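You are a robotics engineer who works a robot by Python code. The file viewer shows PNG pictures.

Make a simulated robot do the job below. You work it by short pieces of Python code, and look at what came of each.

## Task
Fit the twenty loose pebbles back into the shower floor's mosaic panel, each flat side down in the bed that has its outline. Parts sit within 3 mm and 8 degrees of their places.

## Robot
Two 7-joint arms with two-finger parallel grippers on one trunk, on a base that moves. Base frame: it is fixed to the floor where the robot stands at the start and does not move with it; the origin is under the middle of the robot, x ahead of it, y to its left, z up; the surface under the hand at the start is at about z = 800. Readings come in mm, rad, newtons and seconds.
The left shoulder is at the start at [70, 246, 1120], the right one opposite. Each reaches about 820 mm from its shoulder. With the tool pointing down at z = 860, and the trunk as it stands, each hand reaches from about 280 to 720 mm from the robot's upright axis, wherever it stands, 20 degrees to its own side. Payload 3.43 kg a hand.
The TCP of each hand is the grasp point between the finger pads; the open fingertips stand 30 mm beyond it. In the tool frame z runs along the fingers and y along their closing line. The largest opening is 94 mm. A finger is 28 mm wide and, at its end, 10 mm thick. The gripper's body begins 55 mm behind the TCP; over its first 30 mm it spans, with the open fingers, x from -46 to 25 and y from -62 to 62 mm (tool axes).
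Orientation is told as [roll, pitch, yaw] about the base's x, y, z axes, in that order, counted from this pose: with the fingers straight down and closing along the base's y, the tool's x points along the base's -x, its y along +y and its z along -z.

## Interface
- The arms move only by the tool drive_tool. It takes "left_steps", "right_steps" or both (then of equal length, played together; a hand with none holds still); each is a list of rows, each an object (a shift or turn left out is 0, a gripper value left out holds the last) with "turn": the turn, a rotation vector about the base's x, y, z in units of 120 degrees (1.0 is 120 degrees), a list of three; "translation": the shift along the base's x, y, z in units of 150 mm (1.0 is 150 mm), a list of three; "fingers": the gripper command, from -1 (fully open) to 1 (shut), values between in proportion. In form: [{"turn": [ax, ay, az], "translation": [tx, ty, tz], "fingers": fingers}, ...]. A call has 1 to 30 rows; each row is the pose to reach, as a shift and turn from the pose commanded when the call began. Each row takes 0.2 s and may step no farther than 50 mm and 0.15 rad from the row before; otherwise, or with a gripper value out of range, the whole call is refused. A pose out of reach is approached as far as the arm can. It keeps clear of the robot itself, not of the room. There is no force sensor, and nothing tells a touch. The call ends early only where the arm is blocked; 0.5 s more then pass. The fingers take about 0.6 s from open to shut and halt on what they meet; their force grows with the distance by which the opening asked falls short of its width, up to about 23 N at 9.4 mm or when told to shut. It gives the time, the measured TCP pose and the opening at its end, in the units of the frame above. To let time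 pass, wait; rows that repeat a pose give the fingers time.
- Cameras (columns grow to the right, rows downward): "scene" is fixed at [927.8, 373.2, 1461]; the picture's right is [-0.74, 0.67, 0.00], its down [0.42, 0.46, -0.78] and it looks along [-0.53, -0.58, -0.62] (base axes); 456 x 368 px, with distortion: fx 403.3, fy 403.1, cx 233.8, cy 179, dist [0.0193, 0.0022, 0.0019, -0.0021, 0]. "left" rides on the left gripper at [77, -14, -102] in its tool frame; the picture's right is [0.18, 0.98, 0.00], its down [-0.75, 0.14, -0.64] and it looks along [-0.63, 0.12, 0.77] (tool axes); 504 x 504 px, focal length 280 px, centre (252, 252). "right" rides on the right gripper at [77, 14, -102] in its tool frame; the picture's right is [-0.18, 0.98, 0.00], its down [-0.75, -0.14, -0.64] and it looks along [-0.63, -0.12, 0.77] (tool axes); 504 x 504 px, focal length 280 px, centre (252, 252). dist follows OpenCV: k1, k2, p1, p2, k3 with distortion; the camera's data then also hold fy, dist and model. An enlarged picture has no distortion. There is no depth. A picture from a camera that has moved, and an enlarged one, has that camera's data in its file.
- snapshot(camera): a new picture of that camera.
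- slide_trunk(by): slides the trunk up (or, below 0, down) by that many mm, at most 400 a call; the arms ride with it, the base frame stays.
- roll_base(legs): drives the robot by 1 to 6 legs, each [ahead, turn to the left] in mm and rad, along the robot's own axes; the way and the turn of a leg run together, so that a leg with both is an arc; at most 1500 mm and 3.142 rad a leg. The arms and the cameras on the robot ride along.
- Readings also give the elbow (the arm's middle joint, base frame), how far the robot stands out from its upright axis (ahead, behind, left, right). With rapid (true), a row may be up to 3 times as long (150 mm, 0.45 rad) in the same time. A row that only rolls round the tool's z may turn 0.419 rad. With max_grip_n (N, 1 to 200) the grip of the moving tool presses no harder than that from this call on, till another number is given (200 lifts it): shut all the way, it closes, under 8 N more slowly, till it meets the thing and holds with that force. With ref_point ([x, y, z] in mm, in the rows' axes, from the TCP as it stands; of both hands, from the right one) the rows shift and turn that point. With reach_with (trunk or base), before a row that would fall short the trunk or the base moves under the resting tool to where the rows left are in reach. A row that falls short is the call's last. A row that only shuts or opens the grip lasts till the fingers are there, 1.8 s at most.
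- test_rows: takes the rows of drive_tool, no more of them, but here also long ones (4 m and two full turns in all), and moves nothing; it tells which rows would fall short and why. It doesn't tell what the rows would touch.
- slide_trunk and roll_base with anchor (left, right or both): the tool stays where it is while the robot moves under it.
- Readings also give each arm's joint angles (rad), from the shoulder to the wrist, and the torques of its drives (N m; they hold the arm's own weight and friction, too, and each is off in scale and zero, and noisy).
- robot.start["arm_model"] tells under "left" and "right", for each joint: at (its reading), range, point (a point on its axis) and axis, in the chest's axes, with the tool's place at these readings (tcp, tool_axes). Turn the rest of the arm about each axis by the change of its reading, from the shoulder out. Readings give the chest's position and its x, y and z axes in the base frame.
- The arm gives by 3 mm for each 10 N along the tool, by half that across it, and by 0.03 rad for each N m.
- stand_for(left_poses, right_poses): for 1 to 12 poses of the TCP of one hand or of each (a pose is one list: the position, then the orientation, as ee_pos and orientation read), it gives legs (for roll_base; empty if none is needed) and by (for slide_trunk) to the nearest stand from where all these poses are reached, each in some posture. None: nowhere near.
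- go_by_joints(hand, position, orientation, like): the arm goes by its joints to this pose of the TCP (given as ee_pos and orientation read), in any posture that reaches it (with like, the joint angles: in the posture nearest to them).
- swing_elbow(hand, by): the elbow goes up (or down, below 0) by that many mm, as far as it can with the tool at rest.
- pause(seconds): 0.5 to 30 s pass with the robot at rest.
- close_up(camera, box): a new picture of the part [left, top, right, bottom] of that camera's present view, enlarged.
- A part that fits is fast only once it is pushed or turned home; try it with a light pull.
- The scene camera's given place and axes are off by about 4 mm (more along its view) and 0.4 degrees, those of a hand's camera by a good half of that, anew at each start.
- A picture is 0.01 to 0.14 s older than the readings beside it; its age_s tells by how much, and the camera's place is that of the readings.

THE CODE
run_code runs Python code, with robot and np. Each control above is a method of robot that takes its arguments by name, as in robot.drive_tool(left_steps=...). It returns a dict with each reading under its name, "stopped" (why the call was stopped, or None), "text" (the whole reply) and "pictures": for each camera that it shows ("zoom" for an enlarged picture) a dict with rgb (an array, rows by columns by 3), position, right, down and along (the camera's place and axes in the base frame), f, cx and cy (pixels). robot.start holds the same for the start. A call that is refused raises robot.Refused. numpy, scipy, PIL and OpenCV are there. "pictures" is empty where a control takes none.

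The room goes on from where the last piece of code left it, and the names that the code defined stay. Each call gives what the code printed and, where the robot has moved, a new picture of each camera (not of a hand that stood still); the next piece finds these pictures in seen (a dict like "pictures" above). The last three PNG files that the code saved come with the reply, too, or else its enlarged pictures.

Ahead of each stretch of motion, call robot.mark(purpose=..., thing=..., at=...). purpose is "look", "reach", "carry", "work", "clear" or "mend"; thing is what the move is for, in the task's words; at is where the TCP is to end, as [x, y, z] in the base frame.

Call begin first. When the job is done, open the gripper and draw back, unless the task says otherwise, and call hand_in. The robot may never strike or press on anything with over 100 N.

Request:
begin()

```text
The code runs in /workdir/runs/start0.
t: 0.0
left_ee_pos: [419.6, -57.8, 1117.7]
left_orientation: [0.0, 0.0, 0.002]
left_gripper_width: 93.9
left_joint angles: [2.321, 0.117, 1.286, 1.489, 1.761, 1.808, -2.473]
left_joint torques: [14.07, 4.89, 5.22, -7.44, -0.08, 0.14, 0.07]
left_elbow: [288.4, 248.9, 1310.9]
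right_ee_pos: [301.5, -447.7, 1070.4]
right_orientation: [-0.002, -0.001, 0.002]
right_gripper_width: 93.9
right_joint angles: [1.758, 1.878, 1.876, 2.204, -0.225, -2.635, 1.463]
right_joint torques: [3.81, -2.58, 6.68, -1.54, 0.0, -0.02, -0.03]
right_elbow: [8.6, -530.4, 1119.0]
trunk travel left (down, up): [-700.0, 140.0]
robot x, y, heading: [-0.9, 2.1, -0.0]
stands out: [479.0, 272.0, 318.0, 595.0]
chest position: [-0.0, -0.2, 1120.5]
chest axes: [[1.0, 0.0, -0.0001], [0.0, 1.0, 0.0002], [0.0001, -0.0002, 1.0]]
at 0 s; pictures: scene, right, left
```

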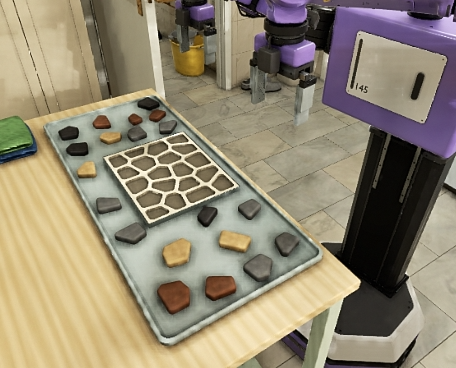

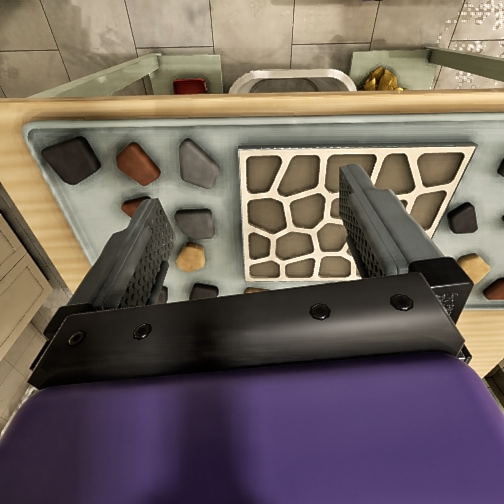

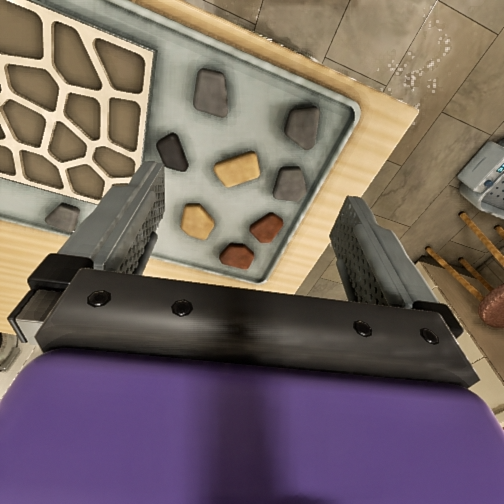

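```python
import json
s=robot.start
for k,v in s.items():
    if k not in('pictures','text'): print(k, v)
for c,p in s['pictures'].items():
    print(c,{k:(v if k!='rgb' else v.shape) for k,v in p.items()})
z=robot.close_up(camera='scene',box=[30,80,340,350])
print({k:(v if k!='rgb' else v.shape) for k,v in z['pictures']['zoom'].items()})
print(z['text'])
```

```text
stopped None
t 0.0
left_ee_pos [419.6, -57.8, 1117.7]
left_orientation [0.0, 0.0, 0.002]
left_gripper_width 93.9
left_joint angles [2.321, 0.117, 1.286, 1.489, 1.761, 1.808, -2.473]
left_joint torques [14.07, 4.89, 5.22, -7.44, -0.08, 0.14, 0.07]
left_elbow [288.4, 248.9, 1310.9]
right_ee_pos [301.5, -447.7, 1070.4]
right_orientation [-0.002, -0.001, 0.002]
right_gripper_width 93.9
right_joint angles [1.758, 1.878, 1.876, 2.204, -0.225, -2.635, 1.463]
right_joint torques [3.81, -2.58, 6.68, -1.54, 0.0, -0.02, -0.03]
right_elbow [8.6, -530.4, 1119.0]
trunk travel left (down, up) [-700.0, 140.0]
robot x, y, heading [-0.9, 2.1, -0.0]
stands out [479.0, 272.0, 318.0, 595.0]
chest position [-0.0, -0.2, 1120.5]
chest axes [[1.0, 0.0, -0.0001], [0.0, 1.0, 0.0002], [0.0001, -0.0002, 1.0]]
arm_model {'left': {'at': [2.32042, 0.11641, 1.28683, 1.48929, 1.76156, 1.80746, -2.47313], 'range': [[-1.15192, 2.96706], [-0.40143, 2.56563], [-2.56563, 2.56563], [0.03491, 2.51327], [-2.86234, 2.86234], [-2.86234, 2.86234], [-3.00197, 3.00197]], 'point': [[69.9, 177.3, 0.0], [69.9, 246.5, 0.0], [133.0, 256.6, 58.8], [288.4, 251.9, 192.2], [344.7, 157.0, 204.6], [419.9, -57.0, 188.0], [420.0, -57.0, 133.0]], 'axis': [[0.0, -1.0, 0.0002], [-0.6815, 0.0002, 0.7318], [-0.7269, -0.1164, -0.6768], [0.6303, 0.2782, -0.7248], [-0.3309, 0.9408, 0.0733], [0.5351, 0.6808, 0.5002], [-0.001, 0.0008, 1.0]], 'slides': [False, False, False, False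, False, False, False], 'tcp': [420.1, -57.1, -2.0], 'tool_axes': [[-1.0, -0.0015, -0.001], [-0.0015, 1.0, -0.0008], [0.001, -0.0008, -1.0]]}, 'right': {'at': [1.7572, 1.8785, 1.87605, 2.20383, -0.22532, -2.6358, 1.46259], 'range': [[-1.15192, 2.96706], [-0.40143, 2.56563], [-2.56563, 2.56563], [0.03491, 2.51327], [-2.86234, 2.86234], [-2.86234, 2.86234], [-3.00197, 3.00197]], 'point': [[69.9, -176.8, 0.1], [69.9, -246.0, 0.1], [44.0, -328.8, -4.7], [8.6, -530.5, -2.3], [107.3, -523.0, 48.1], [300.9, -447.7, 140.7], [301.0, -447.7, 85.7]], 'axis': [[0.0, -1.0, 0.0002], [0.1855, -0.0002, -0.9826], [-0.2976, -0.9531, -0.056], [-0.4584, 0.0912, 0.8841], [0.8512, 0.3311, 0.4072], [0.8621, -0.0931, -0.4981], [0.0022, -0.0014, -1.0]], 'slides': [False, False, False, False, False, False, False], 'tcp': [301.3, -447.9, -49.3], 'tool_axes': [[-1.0, -0.0012, -0.0022], [-0.0012, 1.0, -0.0014], [0.0022, -0.0014, -1.0]]}}
scene {'position': array([ 927.8,  373.2, 1461. ]), 'right': array([-0.7384,  0.6744,  0.    ]), 'down': array([ 0.421 ,  0.461 , -0.7812]), 'along': array([-0.5268, -0.5768, -0.6243]), 'f': 403.3, 'cx': 233.8, 'cy': 179.0, 'fy': 403.1, 'dist': array([ 0.0193,  0.0022,  0.0019, -0.0021,  0.    ]), 'model': 'radial', 'age_s': 0.069, 'rgb': (368, 456, 3)}
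right {'position': array([ 224.5, -435.1, 1171.9]), 'right': array([1.814e-01, 9.834e-01, 1.000e-04]), 'down': array([ 0.753 , -0.1389,  0.6432]), 'along': array([ 0.6325, -0.1166, -0.7657]), 'f': 280.5, 'cx': 252.0, 'cy': 252.0, 'age_s': 0.029, 'rgb': (504, 504, 3)}
left {'position': array([ 343.8,  -73. , 1218.8]), 'right': array([-1.871e-01,  9.823e-01, -6.000e-04]), 'down': array([0.7532, 0.1438, 0.6419]), 'along': array([ 0.6306,  0.1196, -0.7668]), 'f': 280.5, 'cx': 252.0, 'cy': 252.0, 'age_s': 0.035, 'rgb': (504, 504, 3)}
{'position': array([ 927.8,  373.2, 1461. ]), 'right': array([-0.7384,  0.6744,  0.    ]), 'down': array([ 0.421 ,  0.461 , -0.7812]), 'along': array([-0.5268, -0.5768, -0.6243]), 'f': 558.4, 'cx': 294.2, 'cy': 137.1, 'age_s': 0.069, 'rgb': (373, 456, 3)}
1.38 times; it has an f, cx and cy of its own
at 0 s; pictures: 002_zoom.png
```

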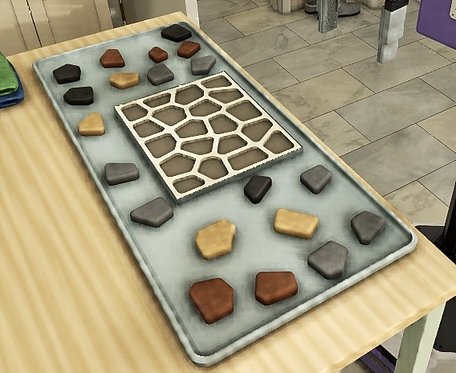

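```python
import cv2, time, os, pickle
from PIL import Image
def save(name,img):
    Image.fromarray(np.clip(img,0,255).astype(np.uint8)).save(name)
def zoom(cam,box):
    return robot.close_up(camera=cam,box=[int(b) for b in box])['pictures']['zoom']
t=time.time()
z=zoom('scene',[130,140,206,201]); print({k:(v if k!='rgb' else v.shape) for k,v in z.items()}, time.time()-t)
z2=zoom('right',[240,140,324,224]); print({k:(v if k!='rgb' else v.shape) for k,v in z2.items()}, time.time()-t)
z3=zoom('left',[160,140,244,224]); print({k:(v if k!='rgb' else v.shape) for k,v in z3.items()}, time.time()-t)
print(os.getcwd(), os.listdir('.'))
```

```text
{'position': array([ 927.8,  373.2, 1461. ]), 'right': array([-0.7384,  0.6744,  0.    ]), 'down': array([ 0.421 ,  0.461 , -0.7812]), 'along': array([-0.5268, -0.5768, -0.6243]), 'f': 2429.4, 'cx': 623.4, 'cy': 237.5, 'age_s': 0.069, 'rgb': (373, 456, 3)} 0.8444828987121582
{'position': array([ 224.5, -435.1, 1171.9]), 'right': array([1.814e-01, 9.834e-01, 1.000e-04]), 'down': array([ 0.753 , -0.1389,  0.6432]), 'along': array([ 0.6325, -0.1166, -0.7657]), 'f': 1683.2, 'cx': 72.0, 'cy': 672.0, 'age_s': 0.029, 'rgb': (504, 504, 3)} 1.3481874465942383
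{'position': array([ 343.8,  -73. , 1218.8]), 'right': array([-1.871e-01,  9.823e-01, -6.000e-04]), 'down': array([0.7532, 0.1438, 0.6419]), 'along': array([ 0.6306,  0.1196, -0.7668]), 'f': 1683.2, 'cx': 552.0, 'cy': 672.0, 'age_s': 0.035, 'rgb': (504, 504, 3)} 1.9155430793762207
/workdir/runs/start0 ['now.json', '.link', '.new', '.mark', '.shown', 'printed.txt', 'pics']
at 0 s; pictures: 003_zoom.png, 004_zoom.png, 005_zoom.png
```

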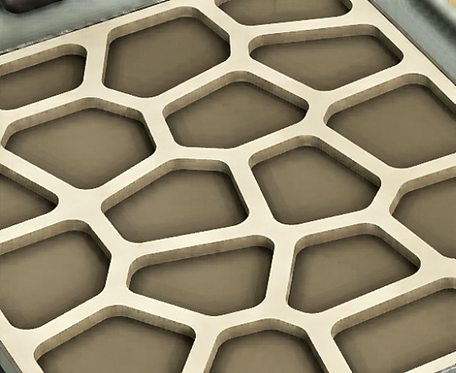

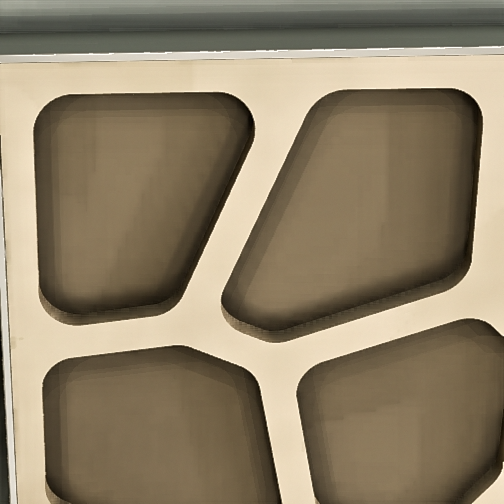

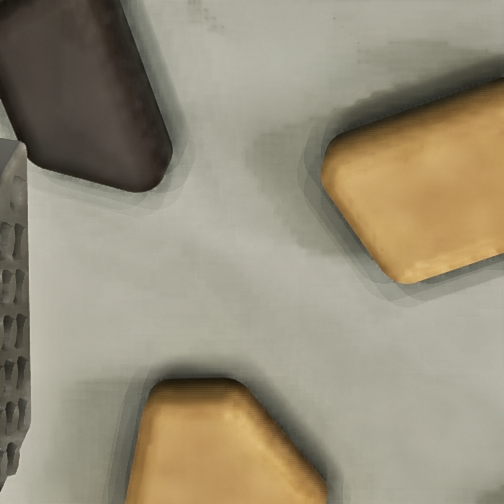

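```python
def hires(cam,box=None,k=6):
    W,H=(456,368) if cam=='scene' else (504,504)
    if box is None: box=[0,0,W,H]
    tw,th=W/k,H/k
    tw=int(tw); th=int(th)
    ov=3 if cam=='scene' else 1
    def starts(a,b,t,M):
        if b-a<=t: return [int(min(max(0,(a+b-t)//2),M-t))]
        n=int(np.ceil((b-a-t)/(t-ov)))+1
        return [int(round(x)) for x in np.linspace(a,b-t,n)]
    tiles=[]
    for y in starts(box[1],box[3],th,H):
        for x in starts(box[0],box[2],tw,W):
            tiles.append(zoom(cam,[x,y,x+tw,y+th]))
    f=tiles[0]['f']
    us=[];vs=[]
    for t in tiles:
        h,w=t['rgb'].shape[:2]
        us+=[(0-t['cx'])*f/t['f'],(w-t['cx'])*f/t['f']]; vs+=[(0-t['cy'])*f/t['f'],(h-t['cy'])*f/t['f']]
    cx=-np.floor(min(us)); cy=-np.floor(min(vs))
    Wb=int(np.ceil(max(us)+cx)); Hb=int(np.ceil(max(vs)+cy))
    out=np.zeros((Hb,Wb,3),np.uint8)
    for t in tiles:
        s=f/t['f']
        # pixel centre convention: u = cx + f x/z with pixel i covering [i,i+1]
        M=np.array([[s,0,(0.5-t['cx'])*s+cx-0.5],[0,s,(0.5-t['cy'])*s+cy-0.5]])
        wv=cv2.warpAffine(t['rgb'],M,(Wb,Hb),flags=cv2.INTER_LINEAR,borderMode=cv2.BORDER_REPLICATE)
        m=cv2.warpAffine(np.ones(t['rgb'].shape[:2],np.uint8),M,(Wb,Hb),flags=cv2.INTER_NEAREST)>0
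        out[m]=wv[m]
    d={kk:np.array(tiles[0][kk],float) for kk in('position','right','down','along')}
    d.update(f=f,cx=cx,cy=cy,rgb=out,cam=cam)
    return d
t=time.time()
S0=hires('scene',[30,80,340,355]); print(time.time()-t)
R0=hires('right',[0,84,504,336]); print(time.time()-t)
L0=hires('left',[0,0,420,300]); print(time.time()-t)
pickle.dump((S0,R0,L0),open('v0.pkl','wb'))
for n,v in(('S0',S0),('R0',R0),('L0',L0)):
    print(n,v['rgb'].shape,v['f'],v['cx'],v['cy']); save(n+'.png',v['rgb'])
```

```text
15.145314455032349
33.10219645500183
50.336313009262085
S0 (1677, 1877, 3) 2453.3 1230.0 607.0
R0 (1512, 3024, 3) 1683.2 1512.0 1008.0
L0 (1800, 2520, 3) 1683.2 1512.0 1512.0
at 0 s; pictures: S0.png
```

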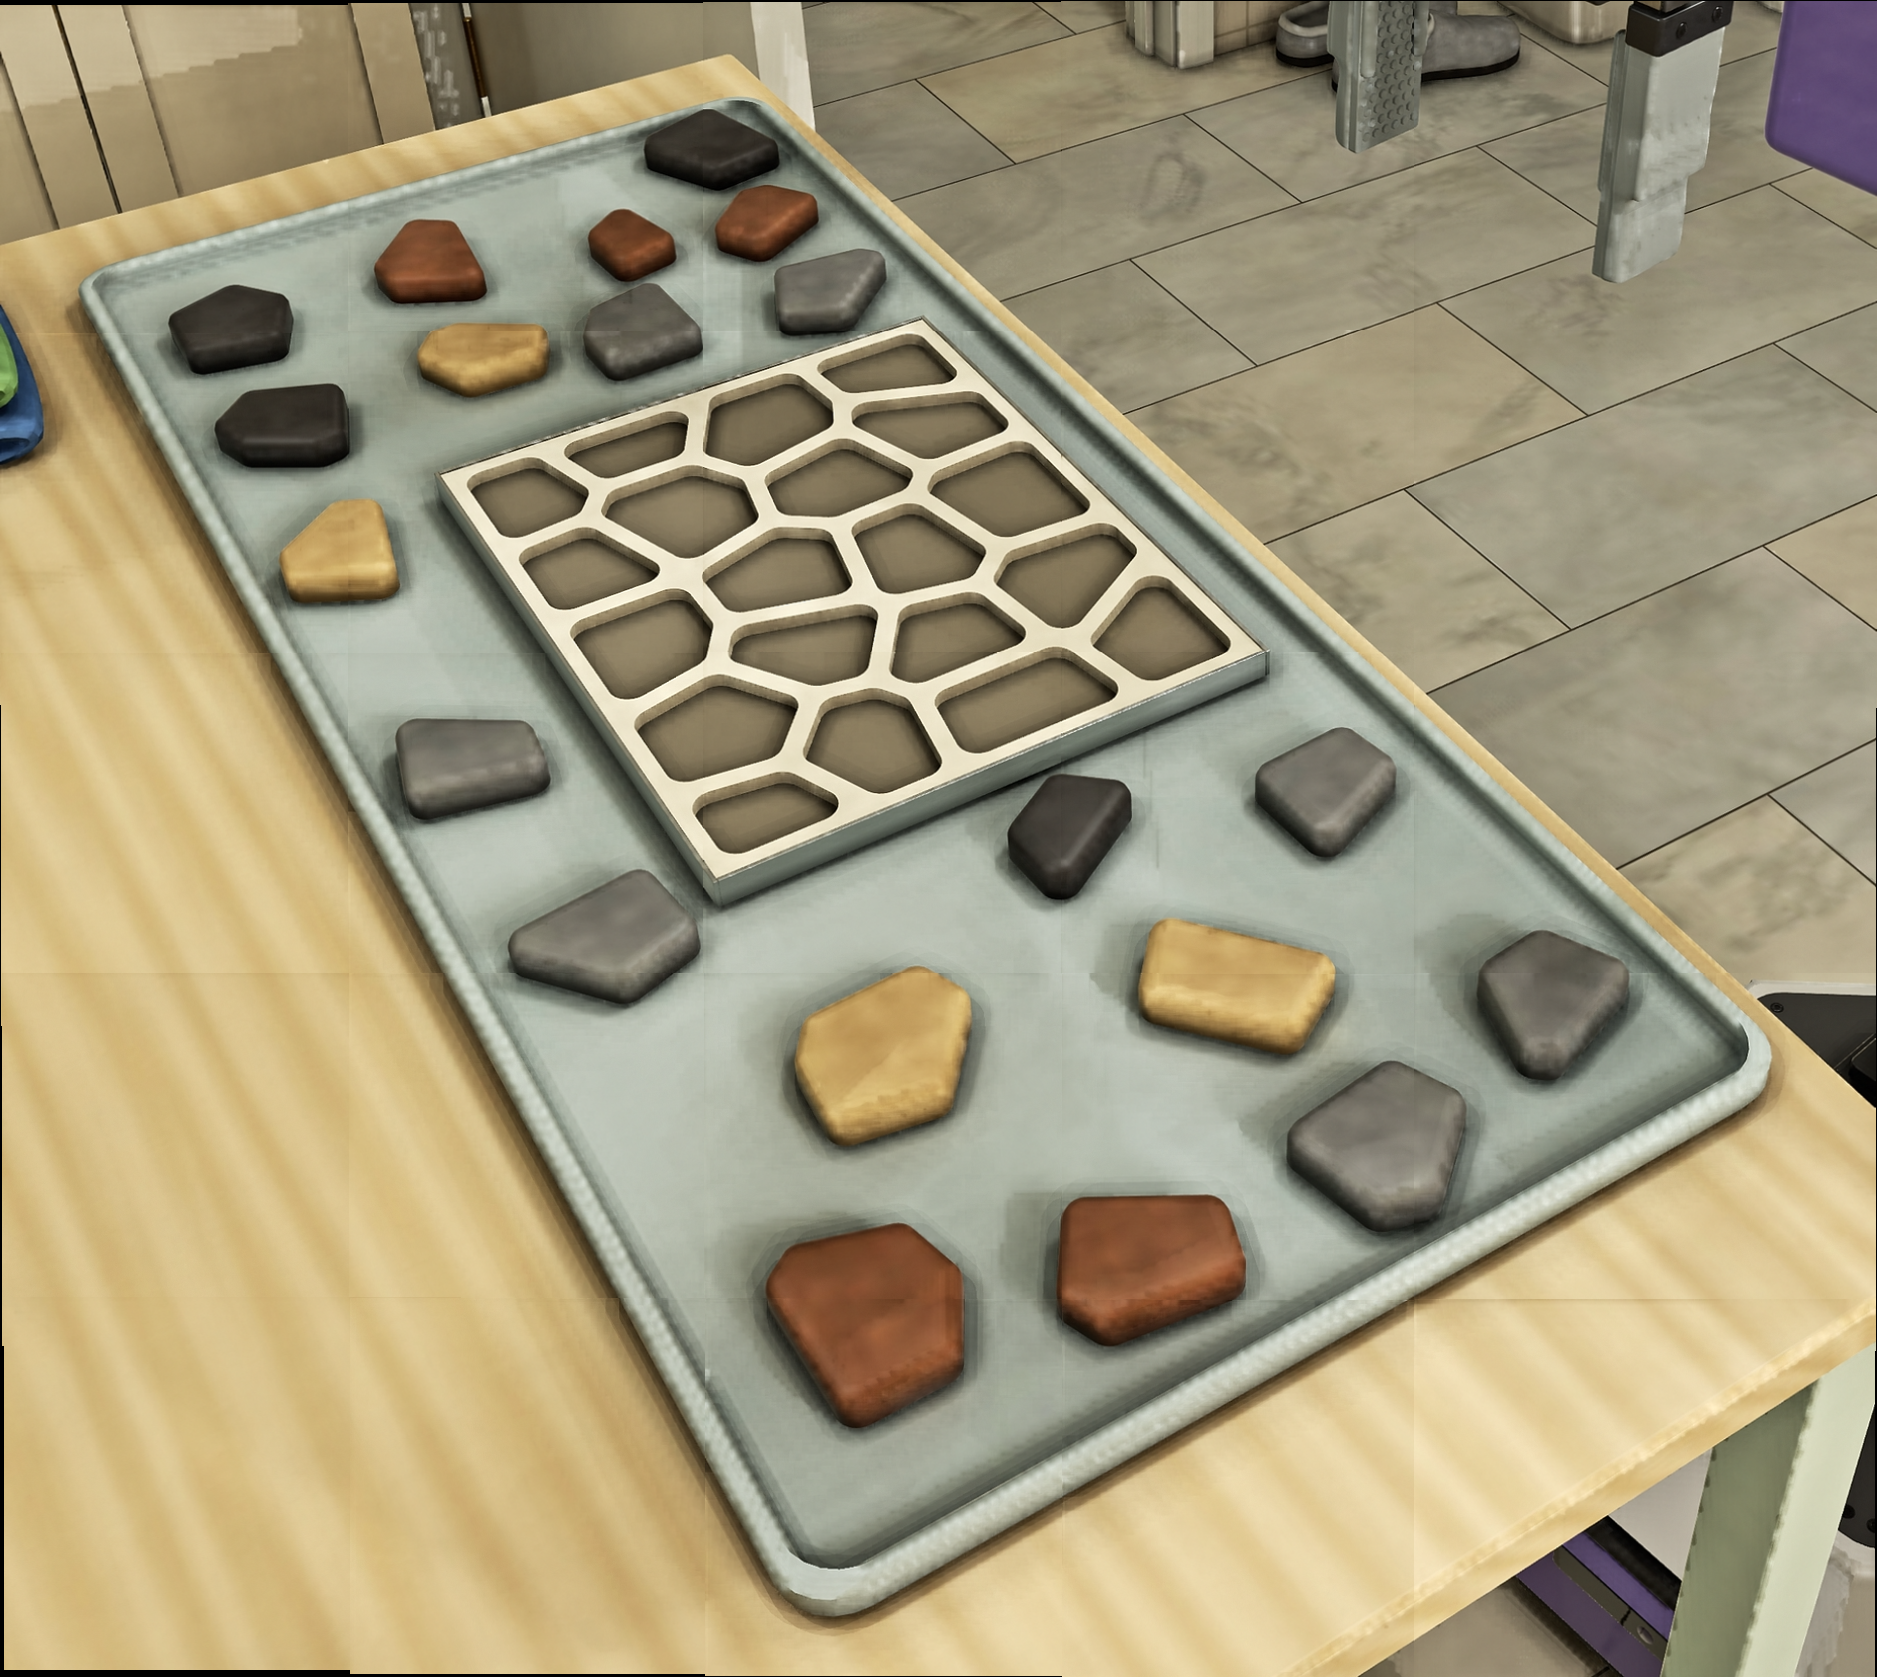

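View /workdir/runs/start0/R0.png

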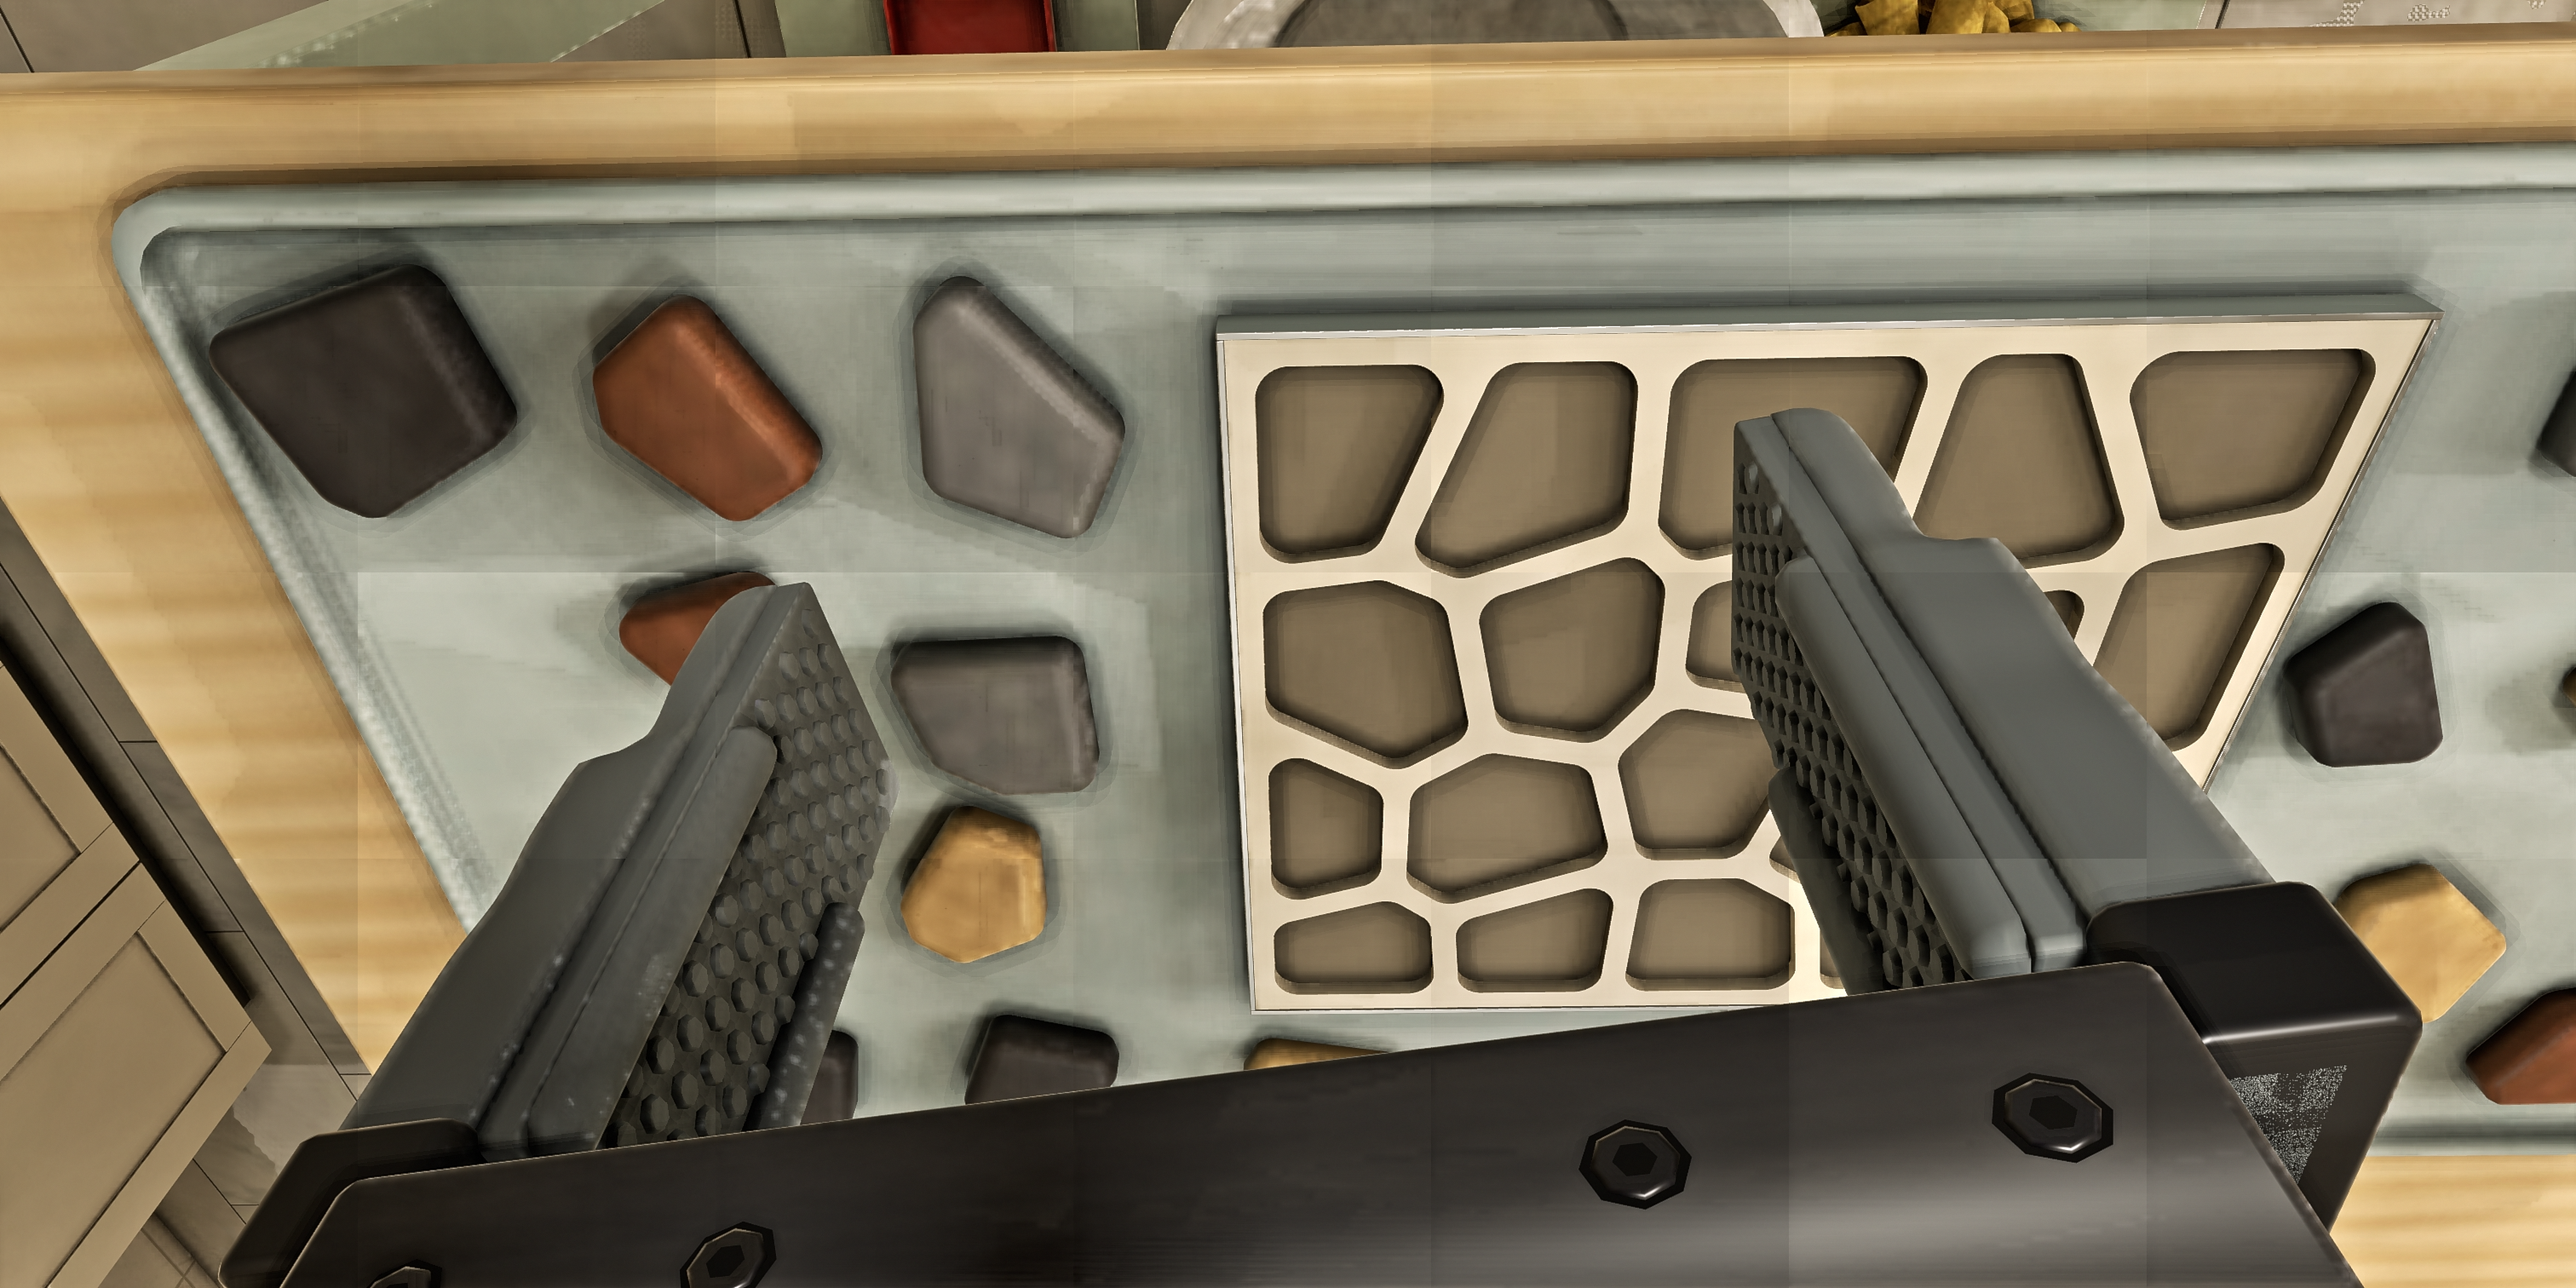

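View /workdir/runs/start0/L0.png

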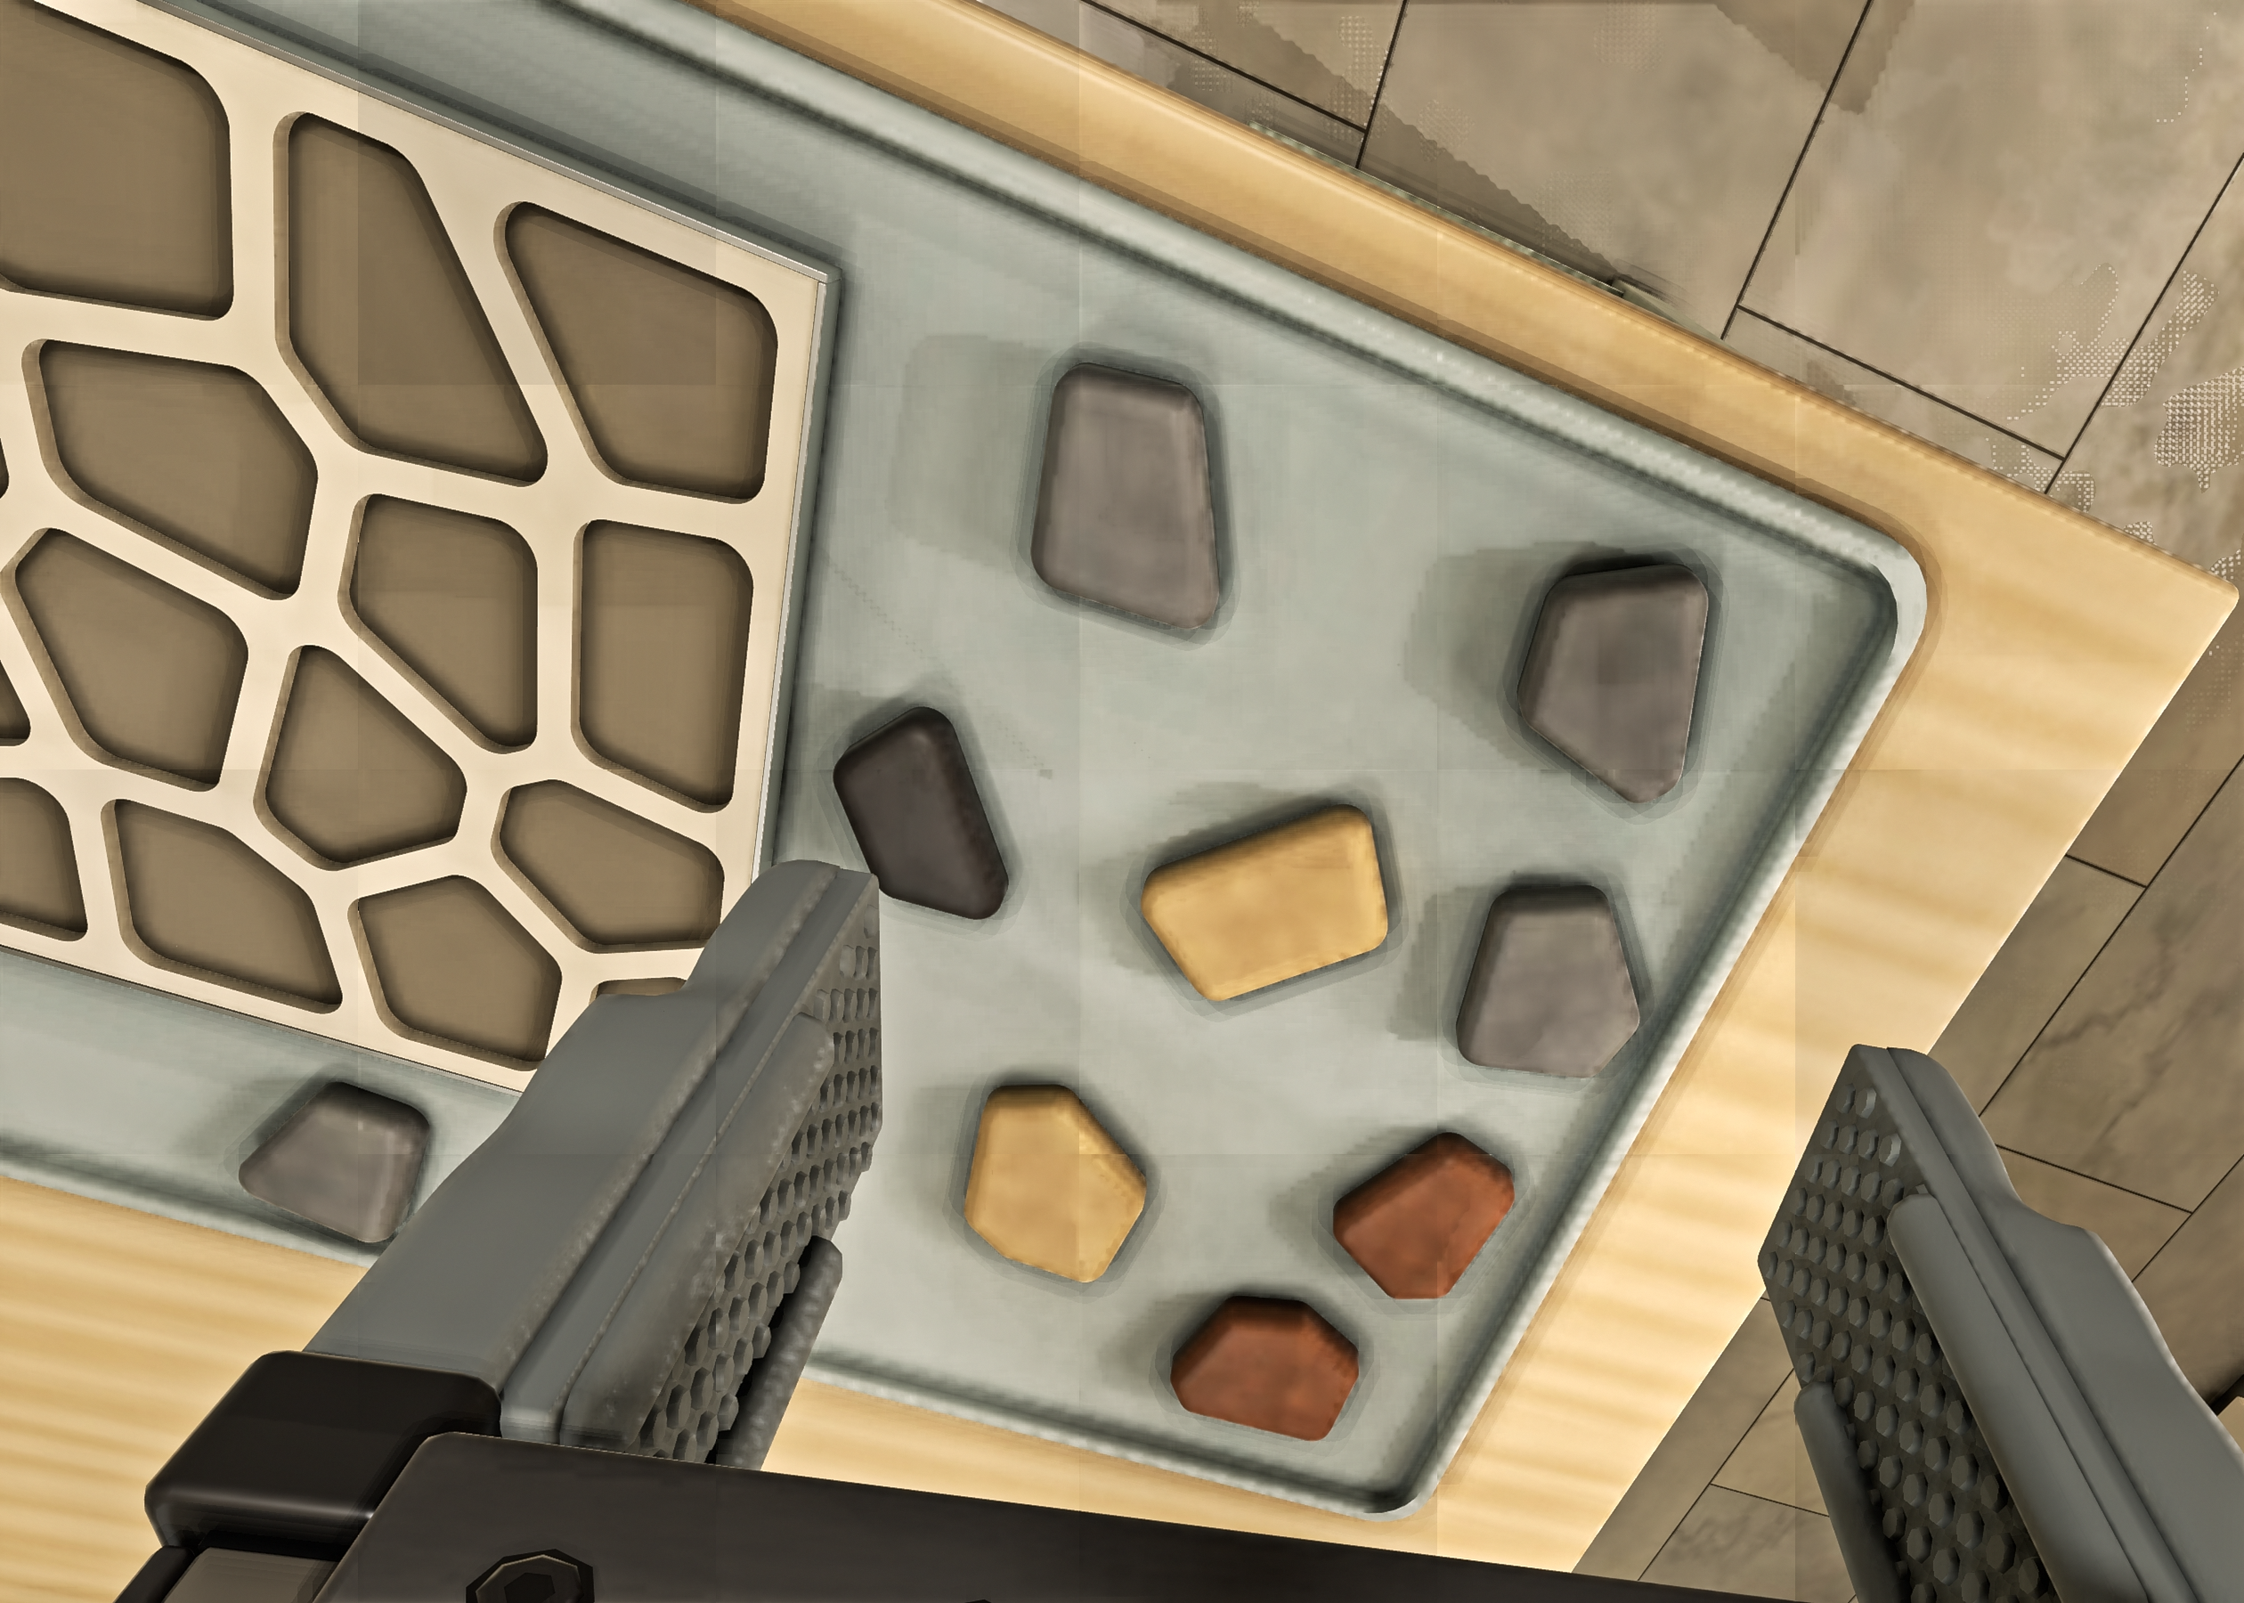

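```python
from scipy.spatial.transform import Rotation as Rot
from scipy.optimize import least_squares
from scipy import ndimage as ndi
from scipy.spatial import cKDTree
def axes(v):
    A=np.array([v['right'],v['down'],v['along']],float)
    U,_,Vt=np.linalg.svd(A); return U@Vt
def proj(v,P):
    P=np.asarray(P,float); q=(P-v['position'])@axes(v).T
    return np.stack([v['cx']+v['f']*q[...,0]/q[...,2]-0.5, v['cy']+v['f']*q[...,1]/q[...,2]-0.5],-1)
def ray(v,uv):
    uv=np.asarray(uv,float)
    d=np.stack([(uv[...,0]+0.5-v['cx'])/v['f'],(uv[...,1]+0.5-v['cy'])/v['f'],np.ones(uv.shape[:-1])],-1)@axes(v)
    return d
def back(v,uv,z):
    d=ray(v,uv); s=(z-v['position'][2])/d[...,2]
    return v['position']+d*s[...,None]
def ortho(v,z,x0,x1,y0,y1,res=3):
    # rows: x descending from x1 ; cols: y descending from y1  (top view, ahead is up, left is left)
    xs=x1-(np.arange(int((x1-x0)*res))+0.5)/res; ys=y1-(np.arange(int((y1-y0)*res))+0.5)/res
    X,Y=np.meshgrid(xs,ys,indexing='ij')
    uv=proj(v,np.stack([X,Y,np.full_like(X,z)],-1)).astype(np.float32)
    return cv2.remap(v['rgb'],uv[...,0],uv[...,1],cv2.INTER_LINEAR)
def tri(obs):
    A=np.zeros((3,3));b=np.zeros(3)
    for v,uv in obs:
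        d=ray(v,uv);d/=np.linalg.norm(d);M=np.eye(3)-np.outer(d,d);A+=M;b+=M@v['position']
    P=np.linalg.solve(A,b)
    return P,[np.linalg.norm(np.cross(P-v['position'],ray(v,uv)/np.linalg.norm(ray(v,uv)))) for v,uv in obs]
kR=3024/2576;kL=2520/2274
print(tri([(S0,(1268,652)),(R0,np.array((2441,313))*kR),(L0,np.array((848,280))*kL)]))
print(tri([(S0,(921,317)),(R0,np.array((1217,335))*kR)]))
print(tri([(S0,(439,474)),(R0,np.array((1252,1013))*kR)]))
for v,n in((S0,'oS'),(R0,'oR'),(L0,'oL')):
    save(n+'.png',ortho(v,815,200,750,-750,100,2))
```

```text
(array([ 396.11719561, -180.73084489,  820.49778058]), [np.float64(4.240580560023896), np.float64(1.1227684576848012), np.float64(4.735226481455197)])
(array([ 348.49394298, -477.6223205 ,  825.35404764]), [np.float64(4.094564229326672), np.float64(4.094564229326539)])
(array([ 585.51310445, -517.07838498,  822.92351004]), [np.float64(4.977229735477897), np.float64(4.977229735477918)])
at 0 s; pictures: oS.png, oR.png, oL.png
```

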